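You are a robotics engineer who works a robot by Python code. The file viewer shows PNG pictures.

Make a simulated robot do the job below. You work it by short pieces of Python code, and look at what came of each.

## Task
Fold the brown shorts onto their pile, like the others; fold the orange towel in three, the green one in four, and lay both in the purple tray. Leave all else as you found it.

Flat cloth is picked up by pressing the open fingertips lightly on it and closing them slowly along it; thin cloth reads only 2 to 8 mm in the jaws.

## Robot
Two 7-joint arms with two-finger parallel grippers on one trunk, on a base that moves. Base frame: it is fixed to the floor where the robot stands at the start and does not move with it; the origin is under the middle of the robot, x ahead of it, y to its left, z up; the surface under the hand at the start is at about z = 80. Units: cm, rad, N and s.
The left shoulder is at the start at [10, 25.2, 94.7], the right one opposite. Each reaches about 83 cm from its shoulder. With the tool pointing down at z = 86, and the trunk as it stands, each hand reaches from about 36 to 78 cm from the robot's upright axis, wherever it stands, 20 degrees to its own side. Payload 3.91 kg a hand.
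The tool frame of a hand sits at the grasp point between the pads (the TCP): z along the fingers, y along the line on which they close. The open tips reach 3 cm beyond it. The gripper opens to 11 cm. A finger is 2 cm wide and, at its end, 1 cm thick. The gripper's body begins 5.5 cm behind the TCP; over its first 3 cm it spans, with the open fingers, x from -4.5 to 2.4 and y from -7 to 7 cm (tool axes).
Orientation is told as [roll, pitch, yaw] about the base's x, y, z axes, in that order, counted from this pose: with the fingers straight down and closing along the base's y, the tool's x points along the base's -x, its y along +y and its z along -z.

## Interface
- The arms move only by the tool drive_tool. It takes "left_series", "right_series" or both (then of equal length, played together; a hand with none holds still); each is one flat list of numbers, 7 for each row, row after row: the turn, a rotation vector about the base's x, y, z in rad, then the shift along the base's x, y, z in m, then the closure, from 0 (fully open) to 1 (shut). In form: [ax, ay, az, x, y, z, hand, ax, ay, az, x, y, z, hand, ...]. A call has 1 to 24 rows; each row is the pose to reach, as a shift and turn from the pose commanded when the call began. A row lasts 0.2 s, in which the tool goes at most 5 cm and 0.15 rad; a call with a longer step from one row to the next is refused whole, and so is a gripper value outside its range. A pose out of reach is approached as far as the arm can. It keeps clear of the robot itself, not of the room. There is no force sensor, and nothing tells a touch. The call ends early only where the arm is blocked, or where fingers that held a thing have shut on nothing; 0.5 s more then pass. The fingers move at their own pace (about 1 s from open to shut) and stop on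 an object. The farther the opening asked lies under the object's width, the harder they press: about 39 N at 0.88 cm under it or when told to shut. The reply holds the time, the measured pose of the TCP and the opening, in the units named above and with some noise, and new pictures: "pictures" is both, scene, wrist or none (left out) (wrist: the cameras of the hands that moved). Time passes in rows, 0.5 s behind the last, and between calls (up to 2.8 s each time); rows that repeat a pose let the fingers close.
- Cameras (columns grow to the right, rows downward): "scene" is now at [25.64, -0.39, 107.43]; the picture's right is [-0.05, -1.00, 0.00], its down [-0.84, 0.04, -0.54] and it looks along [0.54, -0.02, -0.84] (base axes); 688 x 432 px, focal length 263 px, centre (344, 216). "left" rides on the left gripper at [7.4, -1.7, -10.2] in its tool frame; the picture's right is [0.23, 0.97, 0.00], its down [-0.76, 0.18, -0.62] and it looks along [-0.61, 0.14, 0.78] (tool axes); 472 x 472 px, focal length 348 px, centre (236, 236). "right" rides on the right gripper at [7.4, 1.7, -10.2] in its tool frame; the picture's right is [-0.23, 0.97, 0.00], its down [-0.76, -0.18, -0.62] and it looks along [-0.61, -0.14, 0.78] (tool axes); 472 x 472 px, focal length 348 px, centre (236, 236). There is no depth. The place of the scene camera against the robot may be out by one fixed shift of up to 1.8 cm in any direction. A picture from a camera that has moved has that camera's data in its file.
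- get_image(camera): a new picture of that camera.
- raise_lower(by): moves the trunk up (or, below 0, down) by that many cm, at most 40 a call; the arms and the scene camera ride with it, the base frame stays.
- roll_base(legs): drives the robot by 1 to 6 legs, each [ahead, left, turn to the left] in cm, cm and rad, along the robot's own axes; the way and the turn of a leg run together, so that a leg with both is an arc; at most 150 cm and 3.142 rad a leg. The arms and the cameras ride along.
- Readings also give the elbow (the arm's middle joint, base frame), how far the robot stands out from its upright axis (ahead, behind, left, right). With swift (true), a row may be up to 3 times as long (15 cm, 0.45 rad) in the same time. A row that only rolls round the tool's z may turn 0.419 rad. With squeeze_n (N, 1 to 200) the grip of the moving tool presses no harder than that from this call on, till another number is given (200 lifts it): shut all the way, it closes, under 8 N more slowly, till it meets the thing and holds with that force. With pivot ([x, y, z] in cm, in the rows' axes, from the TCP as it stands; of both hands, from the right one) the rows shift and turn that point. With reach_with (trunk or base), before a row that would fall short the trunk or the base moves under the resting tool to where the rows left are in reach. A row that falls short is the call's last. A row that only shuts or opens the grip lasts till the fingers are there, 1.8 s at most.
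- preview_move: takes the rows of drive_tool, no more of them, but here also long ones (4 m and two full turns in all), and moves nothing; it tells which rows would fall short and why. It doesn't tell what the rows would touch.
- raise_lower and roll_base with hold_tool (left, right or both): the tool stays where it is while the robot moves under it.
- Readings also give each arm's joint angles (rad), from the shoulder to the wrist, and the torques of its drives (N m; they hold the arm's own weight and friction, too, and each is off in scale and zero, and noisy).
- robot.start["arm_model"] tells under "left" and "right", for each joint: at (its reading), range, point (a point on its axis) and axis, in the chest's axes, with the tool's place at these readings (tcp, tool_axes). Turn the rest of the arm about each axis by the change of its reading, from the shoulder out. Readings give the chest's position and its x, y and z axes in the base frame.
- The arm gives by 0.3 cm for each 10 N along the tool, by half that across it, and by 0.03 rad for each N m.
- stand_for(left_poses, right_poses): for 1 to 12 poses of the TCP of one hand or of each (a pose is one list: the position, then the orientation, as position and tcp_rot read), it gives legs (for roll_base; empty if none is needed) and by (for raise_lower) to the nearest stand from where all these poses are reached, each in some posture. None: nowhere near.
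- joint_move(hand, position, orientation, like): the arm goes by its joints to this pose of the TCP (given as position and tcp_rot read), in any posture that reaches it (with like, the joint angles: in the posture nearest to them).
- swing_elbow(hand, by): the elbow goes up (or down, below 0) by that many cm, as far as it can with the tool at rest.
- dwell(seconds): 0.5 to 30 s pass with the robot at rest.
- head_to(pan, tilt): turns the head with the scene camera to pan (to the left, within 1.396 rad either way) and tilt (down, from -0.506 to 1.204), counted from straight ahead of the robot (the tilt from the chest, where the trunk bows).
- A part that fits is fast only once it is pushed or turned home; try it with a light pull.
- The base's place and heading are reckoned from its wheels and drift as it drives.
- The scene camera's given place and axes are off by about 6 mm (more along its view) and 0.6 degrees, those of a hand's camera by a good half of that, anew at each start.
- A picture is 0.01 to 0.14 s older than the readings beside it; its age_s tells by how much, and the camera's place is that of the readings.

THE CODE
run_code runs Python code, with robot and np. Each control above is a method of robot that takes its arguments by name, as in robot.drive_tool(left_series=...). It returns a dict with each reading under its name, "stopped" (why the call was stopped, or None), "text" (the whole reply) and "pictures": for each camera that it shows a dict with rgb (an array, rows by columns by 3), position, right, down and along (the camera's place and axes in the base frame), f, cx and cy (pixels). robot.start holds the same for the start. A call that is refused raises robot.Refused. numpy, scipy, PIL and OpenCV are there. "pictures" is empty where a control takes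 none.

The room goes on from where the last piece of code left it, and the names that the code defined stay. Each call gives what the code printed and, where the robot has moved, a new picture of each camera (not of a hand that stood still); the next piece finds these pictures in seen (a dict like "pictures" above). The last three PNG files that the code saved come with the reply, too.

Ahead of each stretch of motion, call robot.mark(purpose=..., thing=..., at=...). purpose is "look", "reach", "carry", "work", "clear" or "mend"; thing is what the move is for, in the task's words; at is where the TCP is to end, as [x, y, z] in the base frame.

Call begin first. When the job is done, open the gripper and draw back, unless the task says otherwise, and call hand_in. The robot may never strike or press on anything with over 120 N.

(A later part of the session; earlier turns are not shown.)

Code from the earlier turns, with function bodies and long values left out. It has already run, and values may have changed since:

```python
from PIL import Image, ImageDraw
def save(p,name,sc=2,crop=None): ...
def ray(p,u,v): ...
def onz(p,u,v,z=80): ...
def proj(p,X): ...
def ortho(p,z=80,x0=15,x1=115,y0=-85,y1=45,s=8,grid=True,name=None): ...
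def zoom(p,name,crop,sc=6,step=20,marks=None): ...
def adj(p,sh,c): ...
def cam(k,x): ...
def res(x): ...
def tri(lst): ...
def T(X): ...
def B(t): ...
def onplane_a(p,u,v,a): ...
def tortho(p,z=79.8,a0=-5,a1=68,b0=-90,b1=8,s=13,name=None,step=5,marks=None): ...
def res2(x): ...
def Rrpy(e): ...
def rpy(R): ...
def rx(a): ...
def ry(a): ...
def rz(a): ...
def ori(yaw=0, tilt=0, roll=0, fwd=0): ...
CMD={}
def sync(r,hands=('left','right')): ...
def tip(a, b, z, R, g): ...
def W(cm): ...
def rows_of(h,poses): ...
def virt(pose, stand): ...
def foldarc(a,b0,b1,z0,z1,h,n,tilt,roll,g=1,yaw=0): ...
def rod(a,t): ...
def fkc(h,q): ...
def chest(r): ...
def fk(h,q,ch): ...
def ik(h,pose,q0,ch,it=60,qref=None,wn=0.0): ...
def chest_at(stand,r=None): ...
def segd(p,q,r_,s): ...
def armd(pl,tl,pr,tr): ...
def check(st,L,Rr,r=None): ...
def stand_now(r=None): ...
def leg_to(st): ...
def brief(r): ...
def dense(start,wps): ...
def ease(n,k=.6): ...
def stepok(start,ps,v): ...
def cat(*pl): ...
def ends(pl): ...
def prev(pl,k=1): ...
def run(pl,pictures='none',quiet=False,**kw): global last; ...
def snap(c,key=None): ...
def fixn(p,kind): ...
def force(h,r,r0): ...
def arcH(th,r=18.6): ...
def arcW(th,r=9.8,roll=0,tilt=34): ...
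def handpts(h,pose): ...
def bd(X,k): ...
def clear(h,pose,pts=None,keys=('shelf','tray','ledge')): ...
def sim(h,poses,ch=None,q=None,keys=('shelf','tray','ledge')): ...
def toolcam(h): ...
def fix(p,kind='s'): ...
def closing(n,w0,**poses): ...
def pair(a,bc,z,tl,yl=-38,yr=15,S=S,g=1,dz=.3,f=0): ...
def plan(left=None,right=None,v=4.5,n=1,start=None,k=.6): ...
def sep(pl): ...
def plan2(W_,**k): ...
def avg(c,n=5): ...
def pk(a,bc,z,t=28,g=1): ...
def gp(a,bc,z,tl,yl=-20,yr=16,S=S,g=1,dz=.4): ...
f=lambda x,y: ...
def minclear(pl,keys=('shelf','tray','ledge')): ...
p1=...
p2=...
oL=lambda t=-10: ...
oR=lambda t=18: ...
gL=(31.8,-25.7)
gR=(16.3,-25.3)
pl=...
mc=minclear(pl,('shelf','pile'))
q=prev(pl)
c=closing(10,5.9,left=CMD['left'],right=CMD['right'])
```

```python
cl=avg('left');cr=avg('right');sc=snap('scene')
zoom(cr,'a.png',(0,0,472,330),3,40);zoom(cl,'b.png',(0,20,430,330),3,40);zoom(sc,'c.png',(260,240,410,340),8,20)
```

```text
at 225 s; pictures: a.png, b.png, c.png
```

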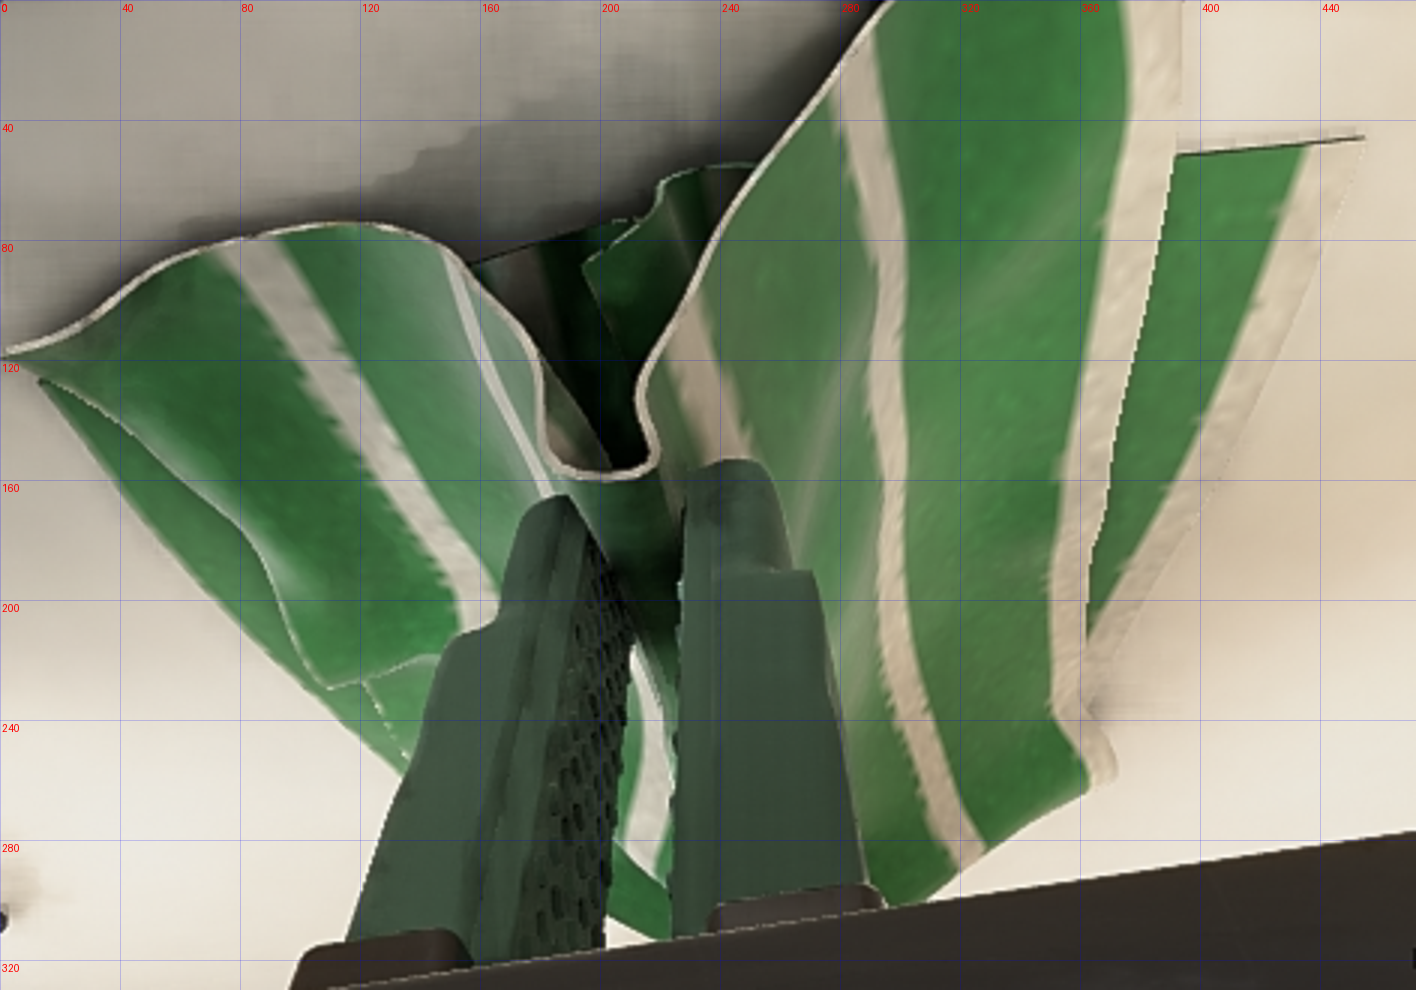

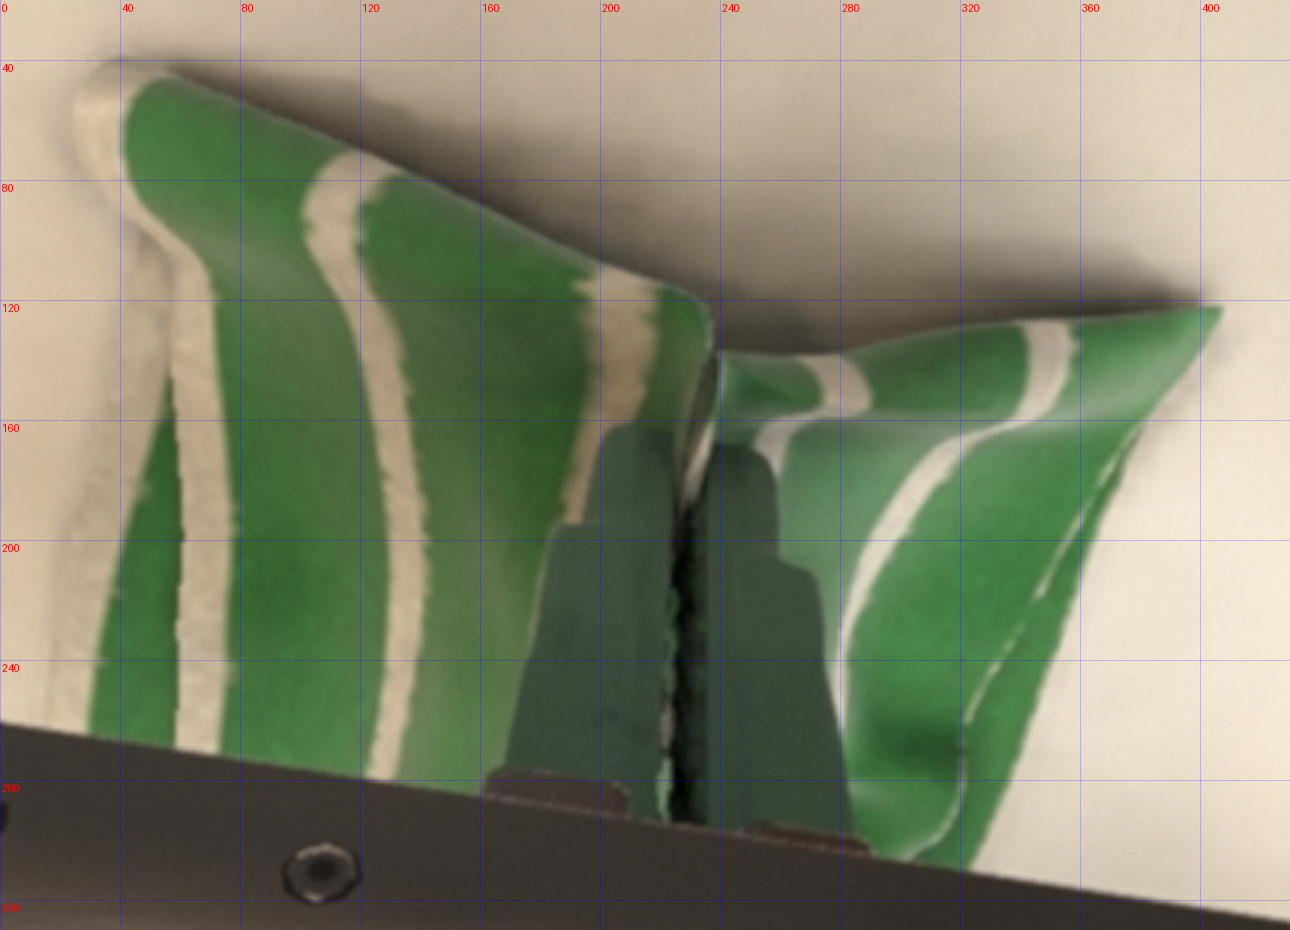

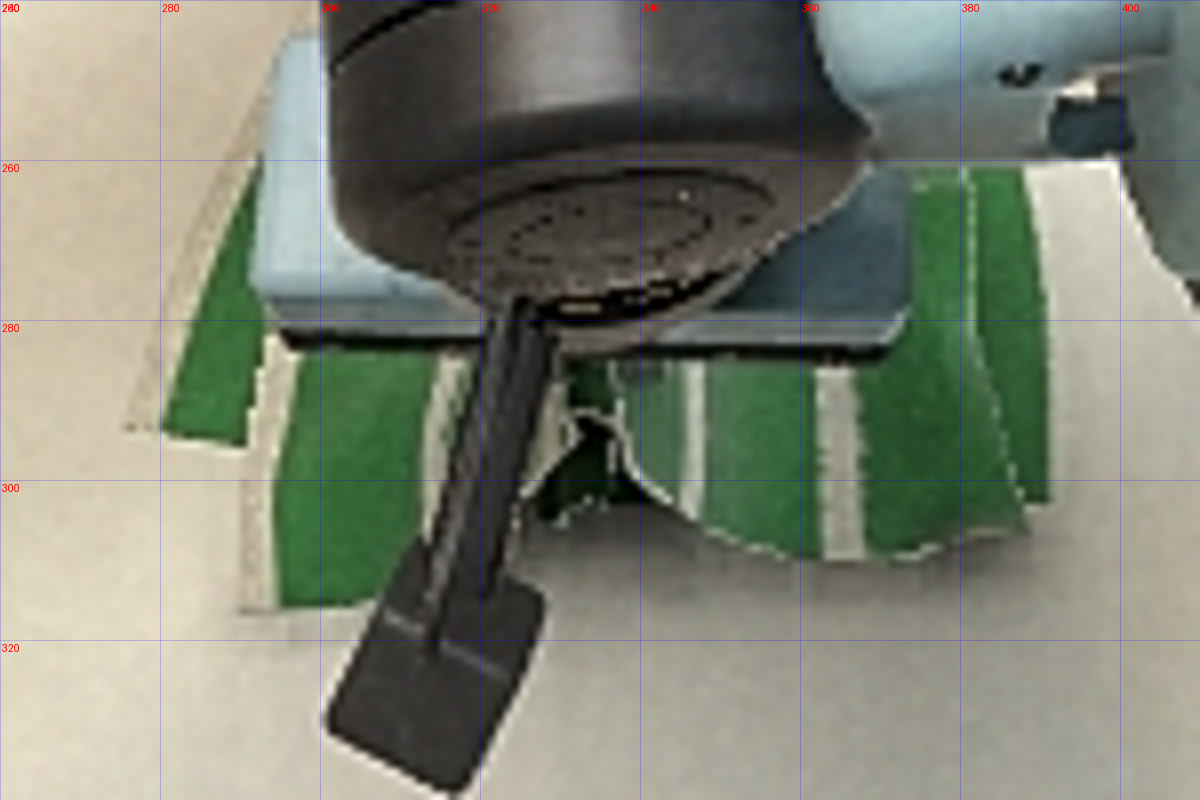

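```python
print('bottom edge',[T(onz(cr,u,v,80.6)).round(1) for u,v in((157,88),(205,73),(250,55),(392,52),(453,46))])
ae=T(onz(cr,205,73,80.6))[0]
print('ridge',[onplane_a(cr,u,v,ae).round(1) for u,v in((194,88),(215,72),(222,59),(250,55))])
print('scene bottom corners',T(onz(sc,276,293,80.1)),T(onz(sc,391,302,80.1)),'top corners',T(onz(sc,290,316,80.3)),T(onz(sc,389,306,81)))
print('hinge corners',T(onz(cl,30,45,80.5)),T(onz(cl,407,123,80.5)))
```

```text
bottom edge [array([ 15.9, -28.2,  80.6]), array([ 15.8, -25.6,  80.6]), array([ 15.5, -23.2,  80.6]), array([ 17.2, -16.4,  80.6]), array([ 17.6, -13.5,  80.6])]
ridge [array([ 15.8, -26.2,  81.6]), array([ 15.8, -25.1,  80.7]), array([ 15.8, -24.7,  79.8]), array([ 15.8, -23.2,  80.1])]
scene bottom corners [ 17.069 -12.614  80.1  ] [ 15.261 -36.115  80.1  ] top corners [ 12.186 -16.215  80.3  ] [ 13.989 -35.435  81.   ]
hinge corners [ 35.06  -14.662  80.5  ] [ 35.307 -36.151  80.5  ]
at 225 s; pictures: none, as the robot has not moved
```

```python
robot.mark(purpose='mend',thing='green towel',at=B([18,-25.3,83.5]).tolist())
pl=plan(left=[tip(33.6,-25.7,82.2,oL(-12),1)],right=[tip(18.7,-25.3,82.8,oR(),1)],v=1.6);q=prev(pl)
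if 'every' in q['text']: r=run(pl)
```

```text
preview 5 rows: every row is in reach
t 226.1 stopped None stand [-30.112 -25.236   0.005]
  left tips [ 33.569 -25.655  82.207] err [-0.035  0.046  0.006] w 0.29 elbow [  9.255  -2.959 110.9  ] q [1.958, -0.009, -1.824, 0.946, 1.478, -1.203, -2.154]
  right tips [ 18.643 -25.321  82.815] err [-0.05  -0.02   0.017] w 1.04 elbow [  9.001 -55.303 110.   ] q [1.925, 0.241, -1.766, 1.787, 1.103, -1.395, 1.642]
  >> left joints allow a turn about the tool's z of: [0.698, -5.236]
  >> right joints allow a turn about the tool's z of: [2.094, -4.712]
at 226 s; pictures: scene, right, left
```

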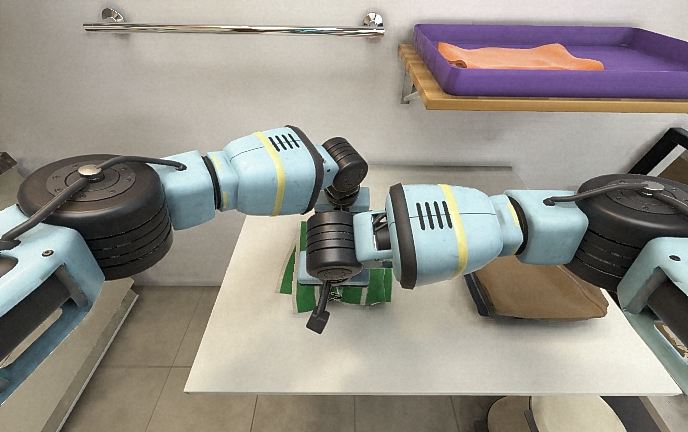

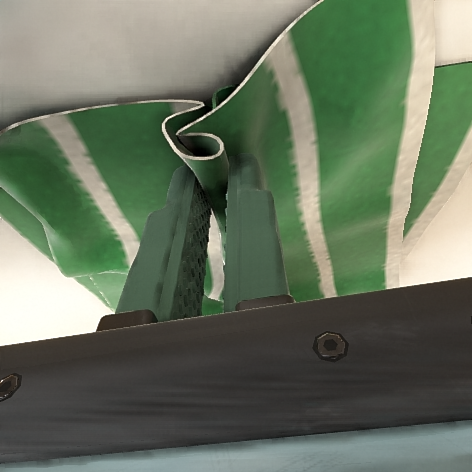

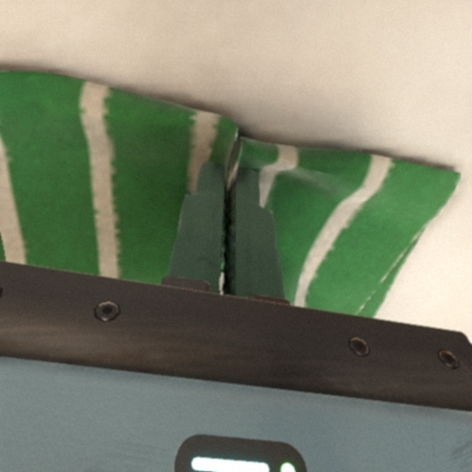

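```python
p1=plan(left=[tip(33.6,-25.7,82.6,oL(-12),W(2.5)),tip(32.5,-23,87.5,ori(-170,-8),W(3))],right=[tip(18.8,-25.3,83.5,oR(),1),tip(19.5,-25.3,86,oR(),1)],v=2)
p2=plan(left=[tip(27,-11,90,ori(-125,8),W(3.3)),tip(20,-7,88,ori(-92,16),W(3.3))],right=[tip(26,-25.5,90,ori(5,24),1),tip(41,-26,86,ori(15,34),1)],start=ends(p1),v=3.5)
p3=plan(left=[tip(19.5,-7,87.8,ori(-90,16),W(3.3))]*1,right=[tip(41.3,-26,86.2,ori(15,34),W(3.3))],start=ends(p2),n=2)
p4=plan(left=[tip(19,-7.2,87.5,ori(-90,16),W(3.3)),tip(18.5,-7.5,87,ori(-90,16),W(3.3))],right=[tip(36,-30,90,ori(30,32),W(3.3)),tip(19,-42,89,ori(88,17),W(3.3))],start=ends(p3))
pl=cat(p1,p2,p3,p4);mc=minclear(pl,('shelf','pile'));q=prev(pl)
if mc>1.5 and 'every' in q['text']:
    r=run(pl)
    sc=snap('scene');tortho(sc,z=80.2,a0=5,a1=50,b0=-50,b1=2,s=22,step=2,name='a.png')
```

```text
clearance {'left': 9.9, 'right': 1.8}
preview 32 rows: every row is in reach
t 233.9 stopped None stand [-30.112 -25.236   0.005]
  left tips [18.577 -7.49  86.944] err [ 0.072  0.004 -0.054] w 3.31 elbow [  0.511  22.954 113.8  ] q [2.037, 0.836, -1.765, 1.869, 1.67, -1.154, -0.581]
  right tips [ 18.962 -42.037  88.931] err [-0.039 -0.038 -0.069] w 3.36 elbow [  0.576 -73.076 114.1  ] q [2.04, 0.843, -1.714, 1.873, 1.691, -1.183, -0.548]
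  >> left joints allow a turn about the tool's z of: [2.443, -3.84]
  >> right joints allow a turn about the tool's z of: [3.491, -2.443]
at 234 s; pictures: scene, right, left, a.png
```

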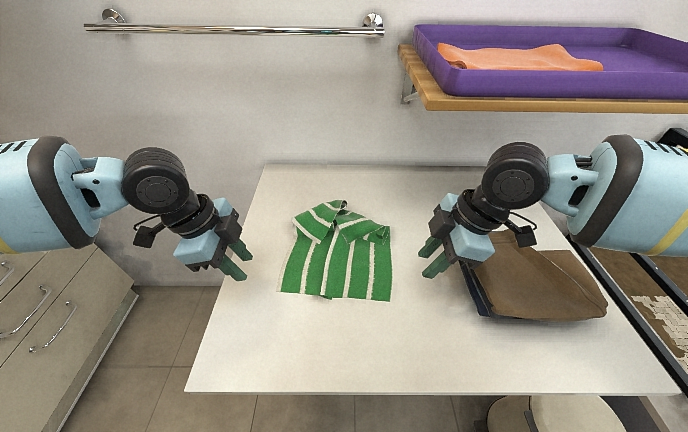

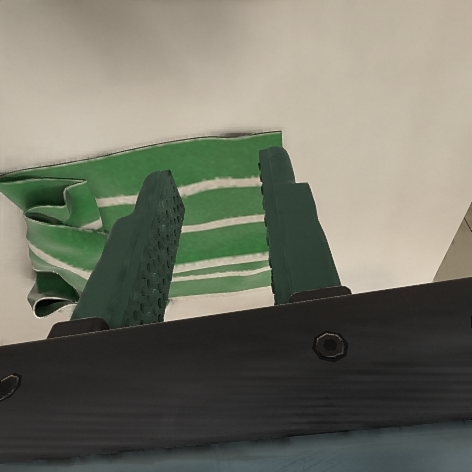

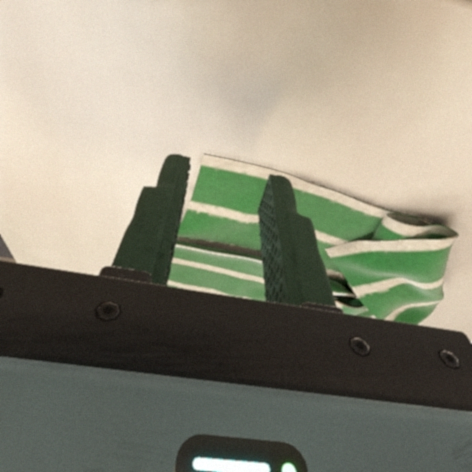

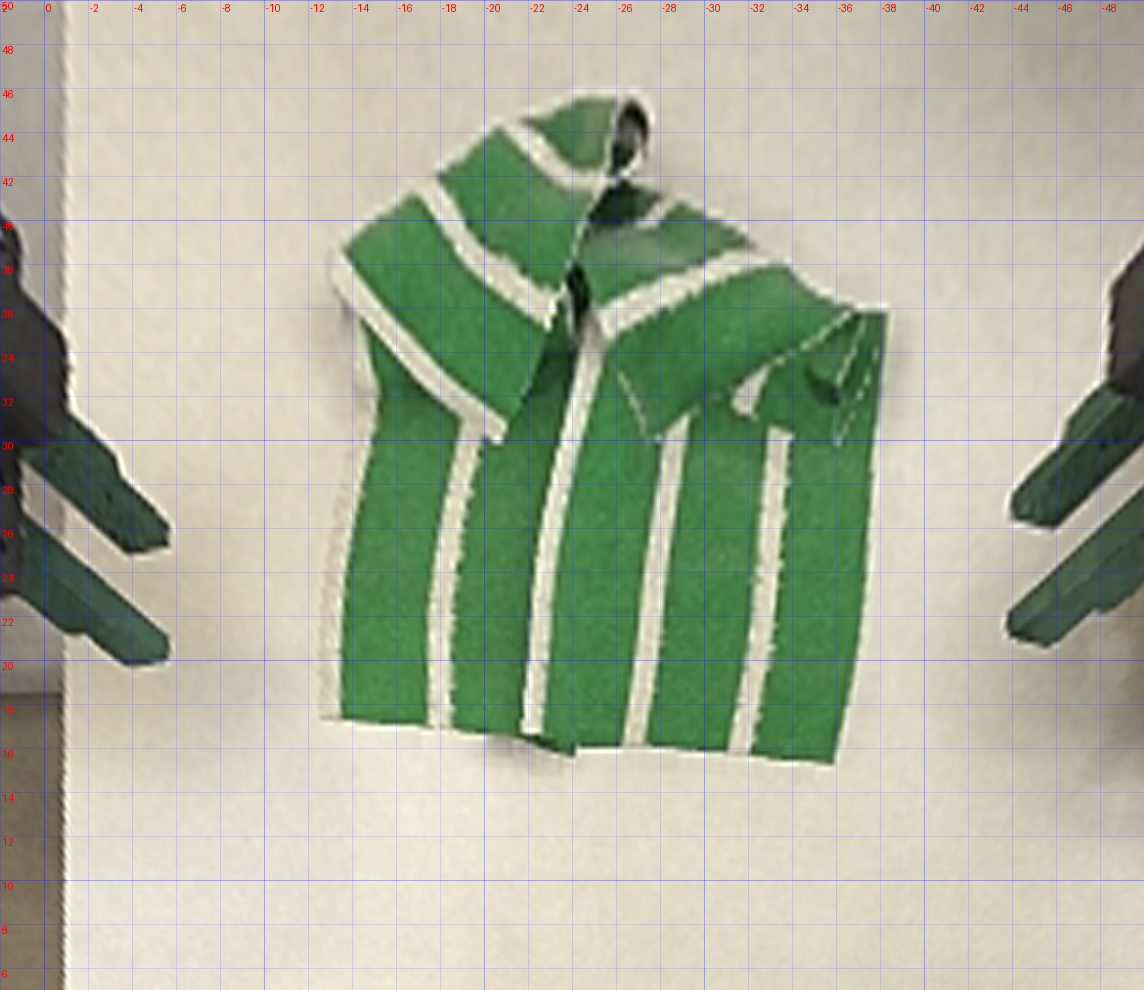

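```python
cl=snap('left');cr=snap('right')
cL=T(onz(cl,204,153,80.15));cR=T(onz(cr,282,131,80.5));print(cL,cR)
robot.mark(purpose='reach',thing='green towel',at=B([19.5,-14.5,83]).tolist())
oL=lambda f=0,t=15,y=0:ori(-90+y,t,0,f);oR=lambda f=0,t=15,y=0:ori(90+y,t,0,f)
w0=3.4
gL=(cL[0]+.3+w0/2,cL[1]-2.0);gR=(cR[0]+.55+w0/2,cR[1]+1.8)
pl=plan(left=[tip(gL[0],gL[1]+.8,83,oL(y=-4),W(w0)),tip(*gL,80.15,oL(y=-4),W(w0))],right=[tip(gR[0],gR[1]-.8,83.5,oR(y=-4),W(w0)),tip(*gR,80.5,oR(y=-4),W(w0))],v=2.3)
q=prev(pl);r=run(pl)
```

```text
[ 17.38  -11.969  80.15 ] [ 15.816 -36.736  80.5  ]
preview 7 rows: every row is in reach
t 235.7 stopped None stand [-30.112 -25.236   0.005]
  left tips [ 19.449 -14.012  80.356] err [ 0.063 -0.027  0.202] w 3.31 elbow [  4.642  17.109 110.49 ] q [1.923, 0.618, -1.808, 1.721, 1.581, -1.059, -0.564]
  right tips [ 18.032 -34.93   80.673] err [-0.037  0.002  0.172] w 3.33 elbow [  4.654 -67.324 110.19 ] q [1.915, 0.627, -1.796, 1.808, 1.491, -1.059, -0.323]
  >> left joints allow a turn about the tool's z of: [2.443, -3.491]
  >> right joints allow a turn about the tool's z of: [3.316, -2.618]
at 236 s; pictures: scene, right, left
```

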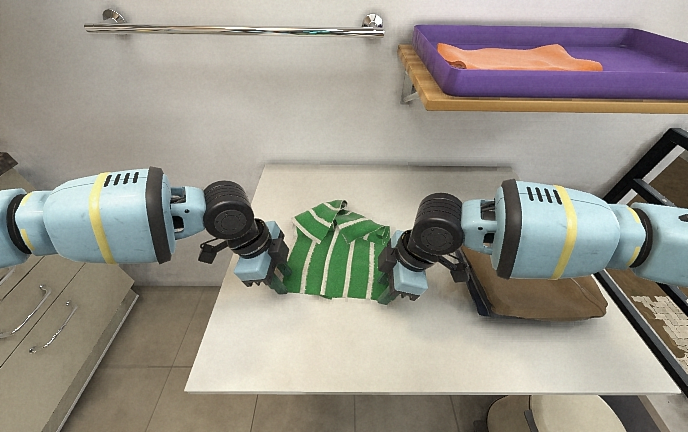

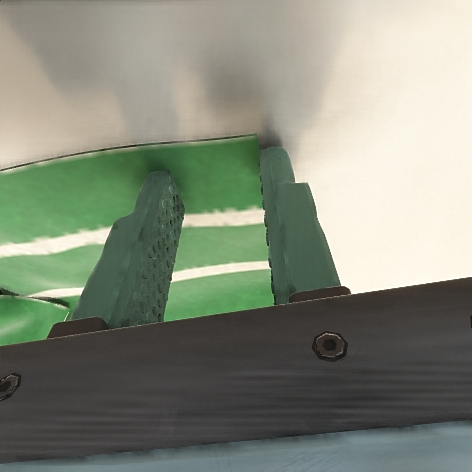

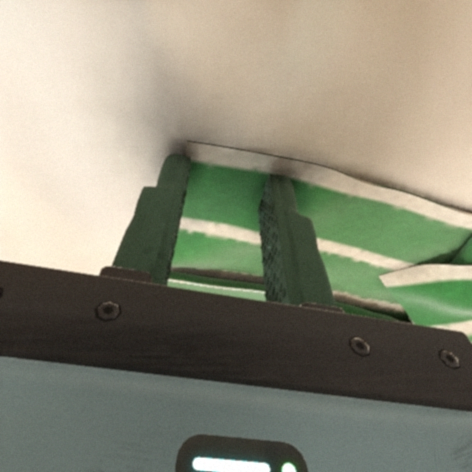

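```python
ps=avg('scene');pL=avg('left');pR=avg('right')
tortho(ps,80.2,0,63,-55,5,s=14,name='o.png')
Image.fromarray(np.hstack([pL['rgb'],pR['rgb']]).astype(np.uint8)).resize((1416,708),Image.BICUBIC).save('h.png')
Image.fromarray(ps['rgb'].astype(np.uint8)).resize((1376,864),Image.BICUBIC).save('s.png')
```

```text
at 236 s; pictures: o.png, h.png, s.png
```

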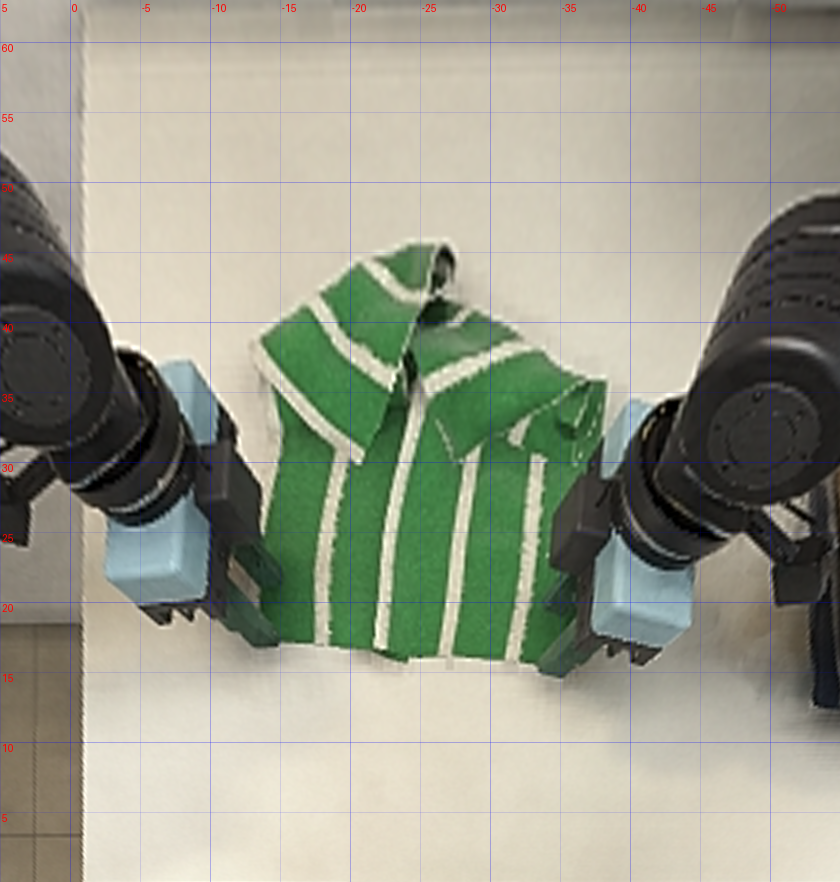

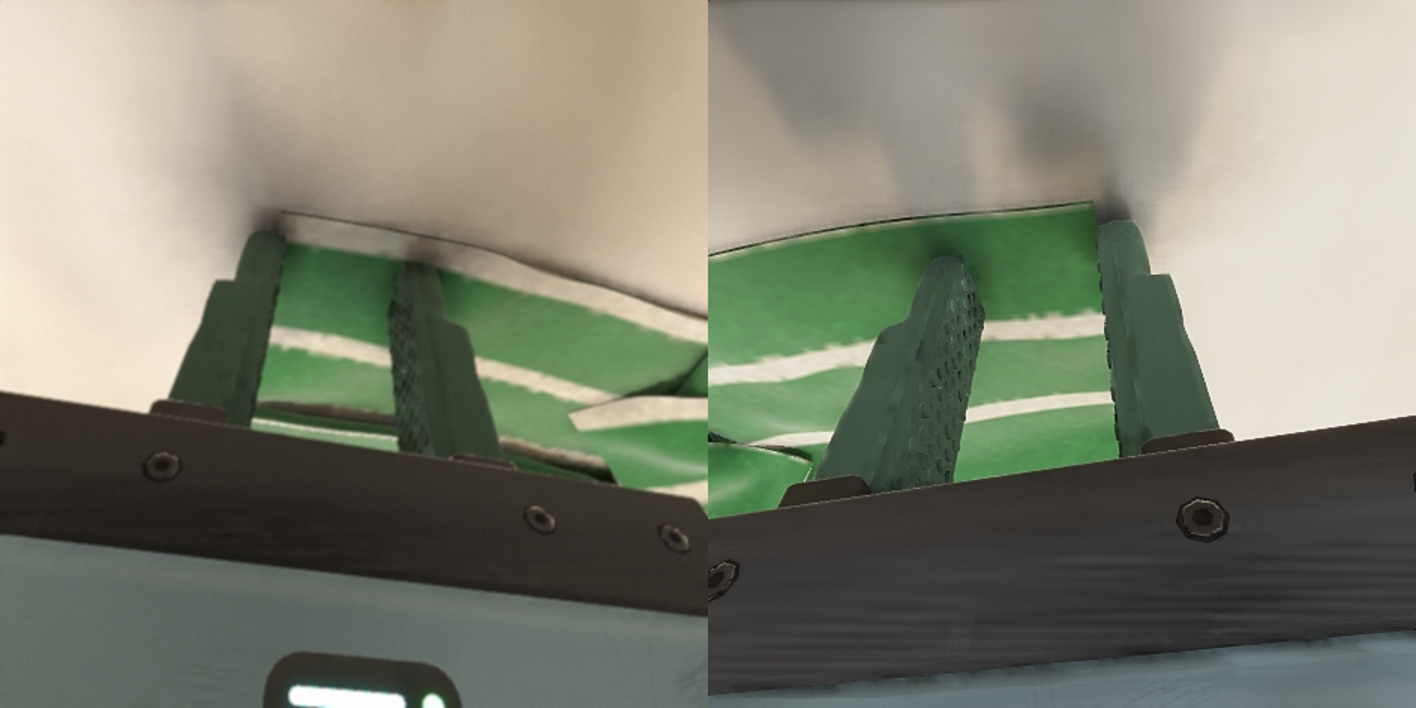

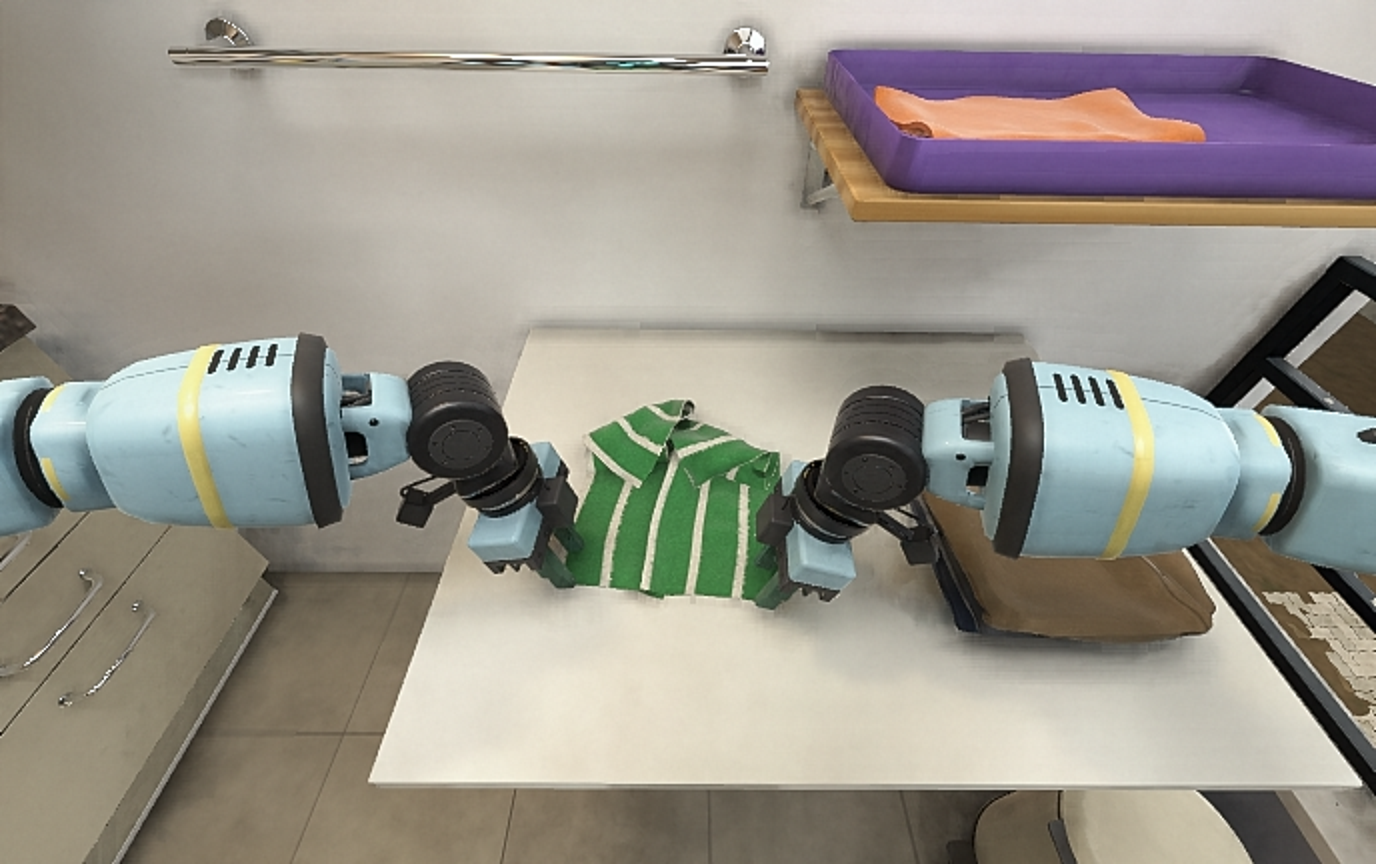

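```python
robot.mark(purpose='reach',thing='green towel',at=CMD['left'][0].tolist())
pl=closing(7,3.3,left=CMD['left'],right=CMD['right'])
pl={h:v+[v[-1]] for h,v in pl.items()}
r=run(pl)
pL=avg('left',3);pR=avg('right',3)
Image.fromarray(np.hstack([pL['rgb'],pR['rgb']]).astype(np.uint8)).resize((1416,708),Image.BICUBIC).save('h.png')
```

```text
t 243.3 stopped None stand [-30.112 -25.236   0.005]
  left tips [ 19.451 -14.032  80.352] err [ 0.051 -0.061  0.202] w 0.49 elbow [  4.642  17.109 110.49 ] q [1.925, 0.616, -1.81, 1.724, 1.574, -1.061, -0.559]
  right tips [ 18.059 -34.898  80.666] err [-0.001  0.022  0.162] w 0.17 elbow [  4.555 -67.34  110.22 ] q [1.911, 0.628, -1.791, 1.805, 1.496, -1.059, -0.326]
  >> left joints allow a turn about the tool's z of: [2.443, -3.491]
  >> right joints allow a turn about the tool's z of: [3.316, -2.618]
at 243 s; pictures: scene, right, left, h.png
```

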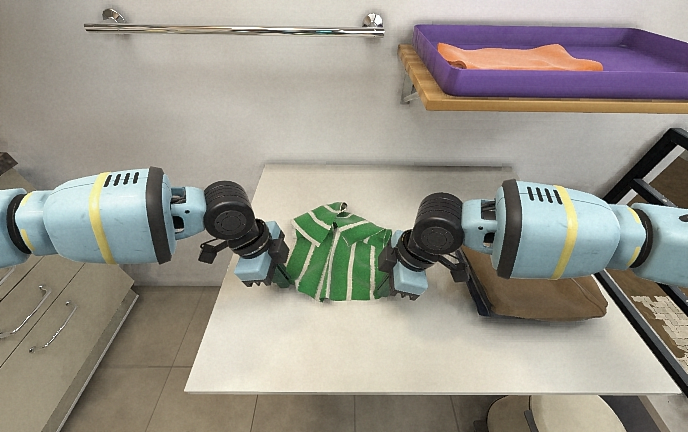

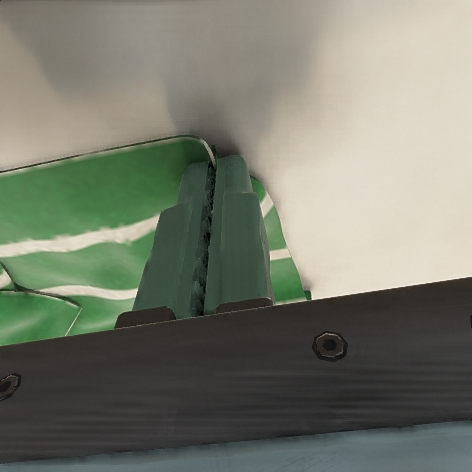

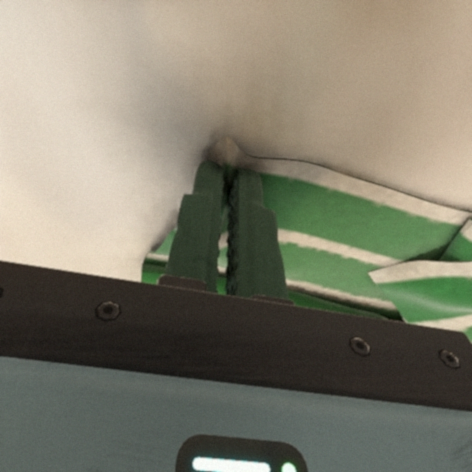

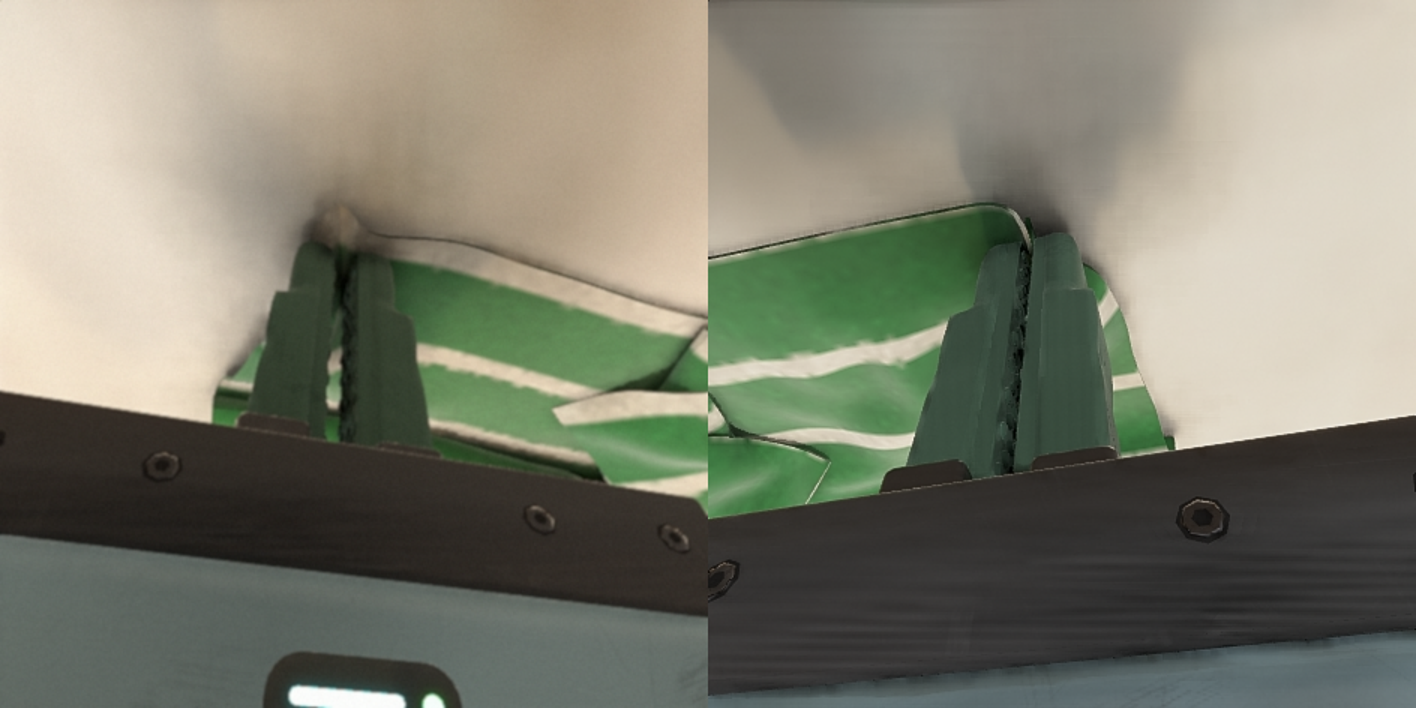

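```python
def pr(a,bc,z,S=25.9,f=0,t=15,y=0,g=1,dz=.35,da=0):
    return tip(a+da/2,bc+S/2,z,oL(f,t,y),g),tip(a-da/2,bc-S/2,z+dz,oR(f,t,y),g)
Wl=[pr(18.8,-24.3,84,22.3,y=-3,da=1.2),pr(19,-23.5,92,25.2,y=-1,da=.4),pr(18,-22,108,25.8),pr(14,-20.5,124,25.9)]
pl=plan2(Wl,v=3.5)
print(sep(pl));q=prev(pl);minclear(pl)
for h in pl: sim(h,pl[h][::4]+[pl[h][-1]])
```

```text
[21.5, 22.1, 22.9, 23.9, 24.9, 25.5, 25.7, 25.8, 25.8, 25.8, 25.9, 25.9, 25.9, 25.9, 25.9, 25.9, 25.9]
preview 17 rows: every row is in reach
clearance {'left': 27.3, 'right': 4.9}
l tips [ 19.396 -13.712  81.453] e0.0 elbow [  4.  17. 111.] {'shelf': 29.0, 'tray': 31.7, 'ledge': 92.6} 89.0
l tips [ 19.253 -11.176  90.708] e0.0 elbow [  3.  20. 116.] {'shelf': 28.0, 'tray': 30.4, 'ledge': 94.9} 98.3
l tips [ 18.406  -9.527 103.856] e0.0 elbow [  1.  21. 121.] {'shelf': 27.6, 'tray': 29.6, 'ledge': 97.5} 111.4
l tips [ 16.386  -8.237 116.316] e0.0 elbow [ -1.  21. 126.] {'shelf': 31.4, 'tray': 32.2, 'ledge': 100.7} 123.9
l tips [ 14.    -7.55 124.  ] e0.0 elbow [ -2.  20. 130.] {'shelf': 35.0, 'tray': 36.0, 'ledge': 102.8} 131.6
l tips [ 14.    -7.55 124.  ] e0.0 elbow [ -2.  20. 130.] {'shelf': 35.0, 'tray': 36.0, 'ledge': 102.8} 131.6
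r tips [ 18.113 -35.123  81.803] e0.0 elbow [  4. -68. 111.] {'shelf': 10.9, 'tray': 13.5, 'ledge': 35.7} 89.4
r tips [ 18.767 -36.075  91.058] e0.0 elbow [  4. -69. 115.] {'shelf': 6.9, 'tray': 8.8, 'ledge': 36.2} 98.6
r tips [ 18.308 -35.31  104.206] e0.0 elbow [  4. -68. 121.] {'shelf': 5.2, 'tray': 7.0, 'ledge': 39.8} 111.8
r tips [ 16.475 -34.159 116.666] e0.0 elbow [  3. -65. 127.] {'shelf': 12.0, 'tray': 10.7, 'ledge': 45.0} 124.3
r tips [ 14.   -33.45 124.35] e0.0 elbow [  2. -63. 131.] {'shelf': 17.9, 'tray': 17.7, 'ledge': 48.9} 131.9
r tips [ 14.   -33.45 124.35] e0.0 elbow [  2. -63. 131.] {'shelf': 17.9, 'tray': 17.7, 'ledge': 48.9} 131.9
at 243 s; pictures: scene
```

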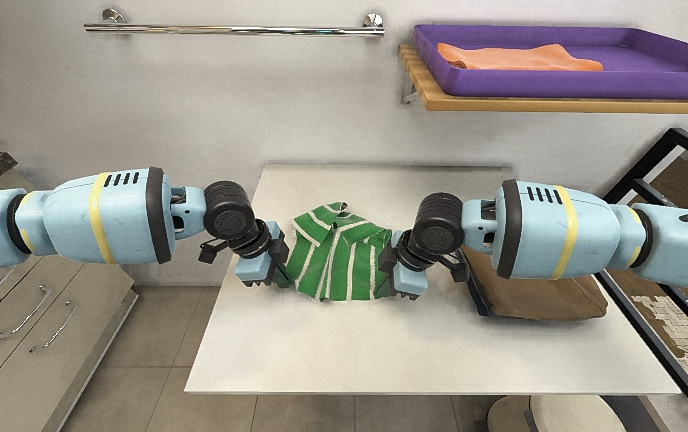

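```python
robot.mark(purpose='mend',thing='green towel',at=pl['left'][-1][0].tolist())
r=run(pl)
ps=avg('scene',3)
Image.fromarray(ps['rgb'].astype(np.uint8)).resize((1376,864),Image.BICUBIC).save('s.png')
```

```text
t 247.1 stopped None stand [-30.112 -25.236   0.005]
  left tips [ 13.951  -7.531 123.971] err [-0.05   0.013 -0.028] w 0.23 elbow [ -1.638  19.671 129.68 ] q [2.625, 0.712, -1.436, 1.595, 2.218, -1.824, -0.48]
  right tips [ 13.9   -33.43  124.342] err [-0.108  0.019 -0.008] w 0.17 elbow [  1.573 -63.56  131.3  ] q [2.606, 0.501, -1.398, 1.532, 2.199, -1.758, -0.342]
  >> left joints allow a turn about the tool's z of: [2.618, -3.665]
  >> right joints allow a turn about the tool's z of: [3.491, -2.793]
at 249 s; pictures: scene, right, left, s.png
```

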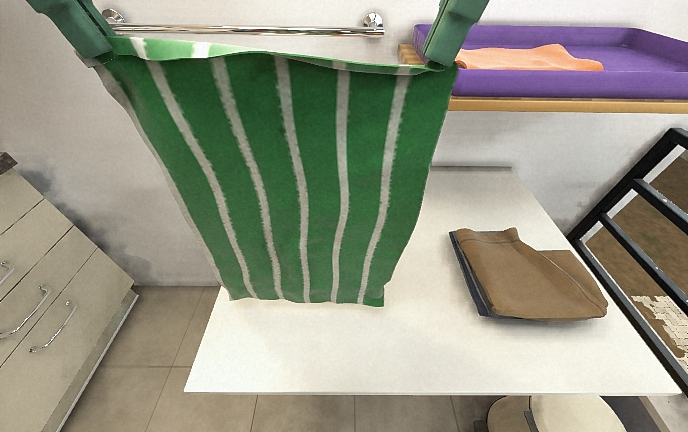

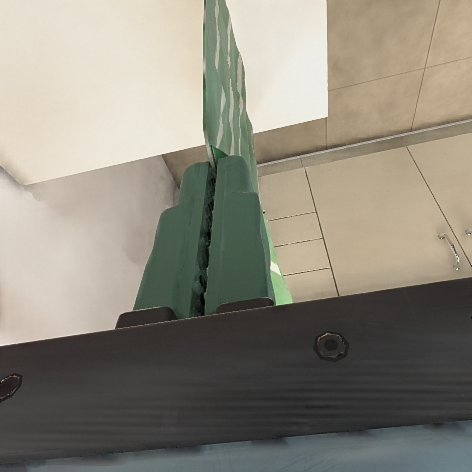

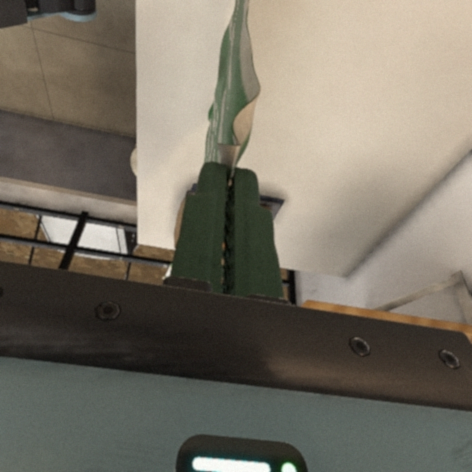

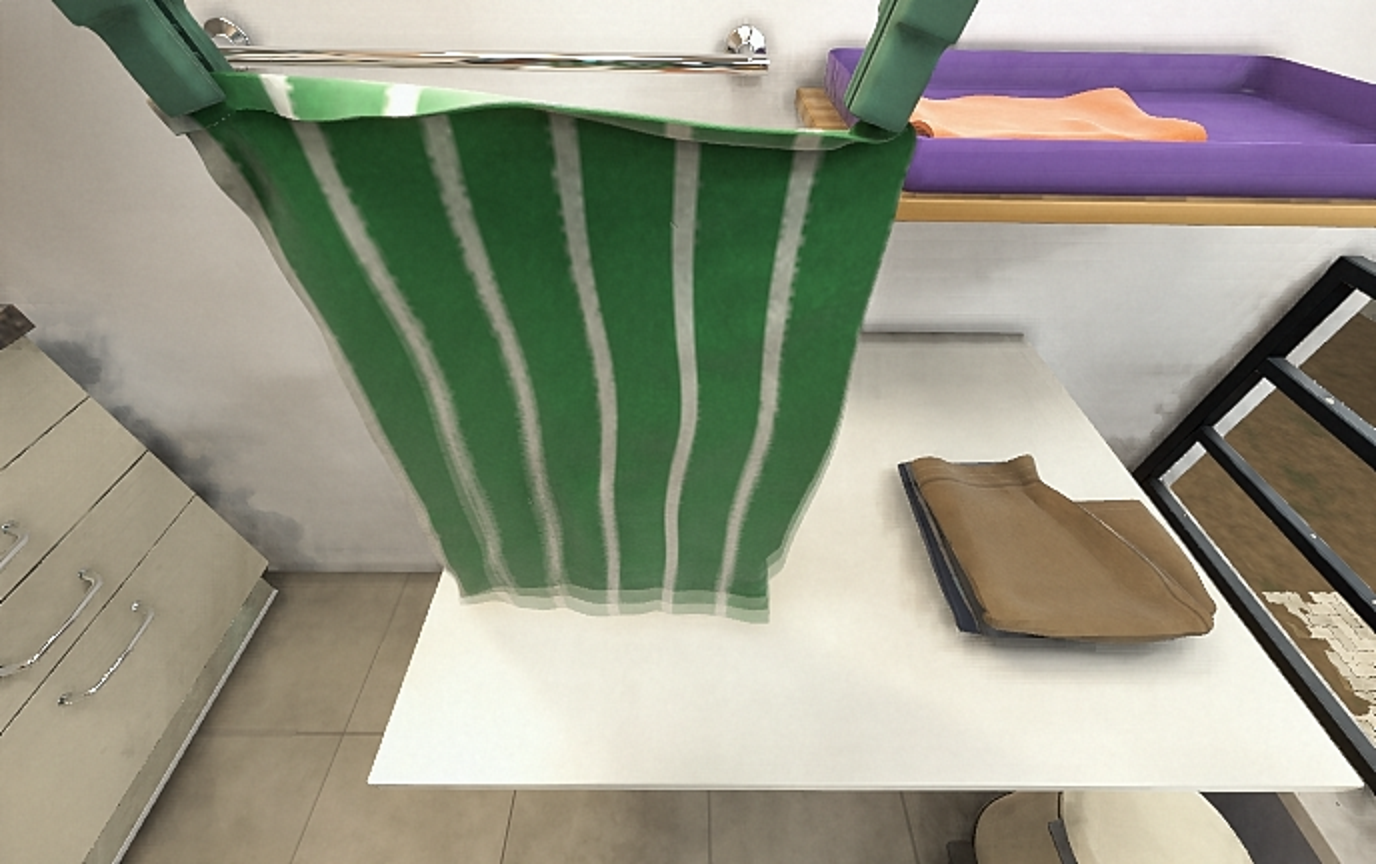

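```python
ps=avg('scene',4);pL=avg('left',2);pR=avg('right',2)
zoom(ps,'z.png',(200,230,420,330),sc=6,step=20)
Image.fromarray(np.hstack([pL['rgb'],pR['rgb']]).astype(np.uint8)).resize((1416,708),Image.BICUBIC).save('h.png')
print(T(ps['position']))
for uv in [(230,299),(384,305),(95,62),(458,66)]:
    print(uv,onplane_a(ps,*uv,14))
```

```text
[ -9.226 -25.957 130.273]
(230, 299) [14.    -5.087 83.516]
(384, 305) [ 14.    -34.425  81.403]
(95, 62) [ 14.     -6.338 123.549]
(458, 66) [ 14.    -35.16  123.645]
at 250 s; pictures: z.png, h.png
```

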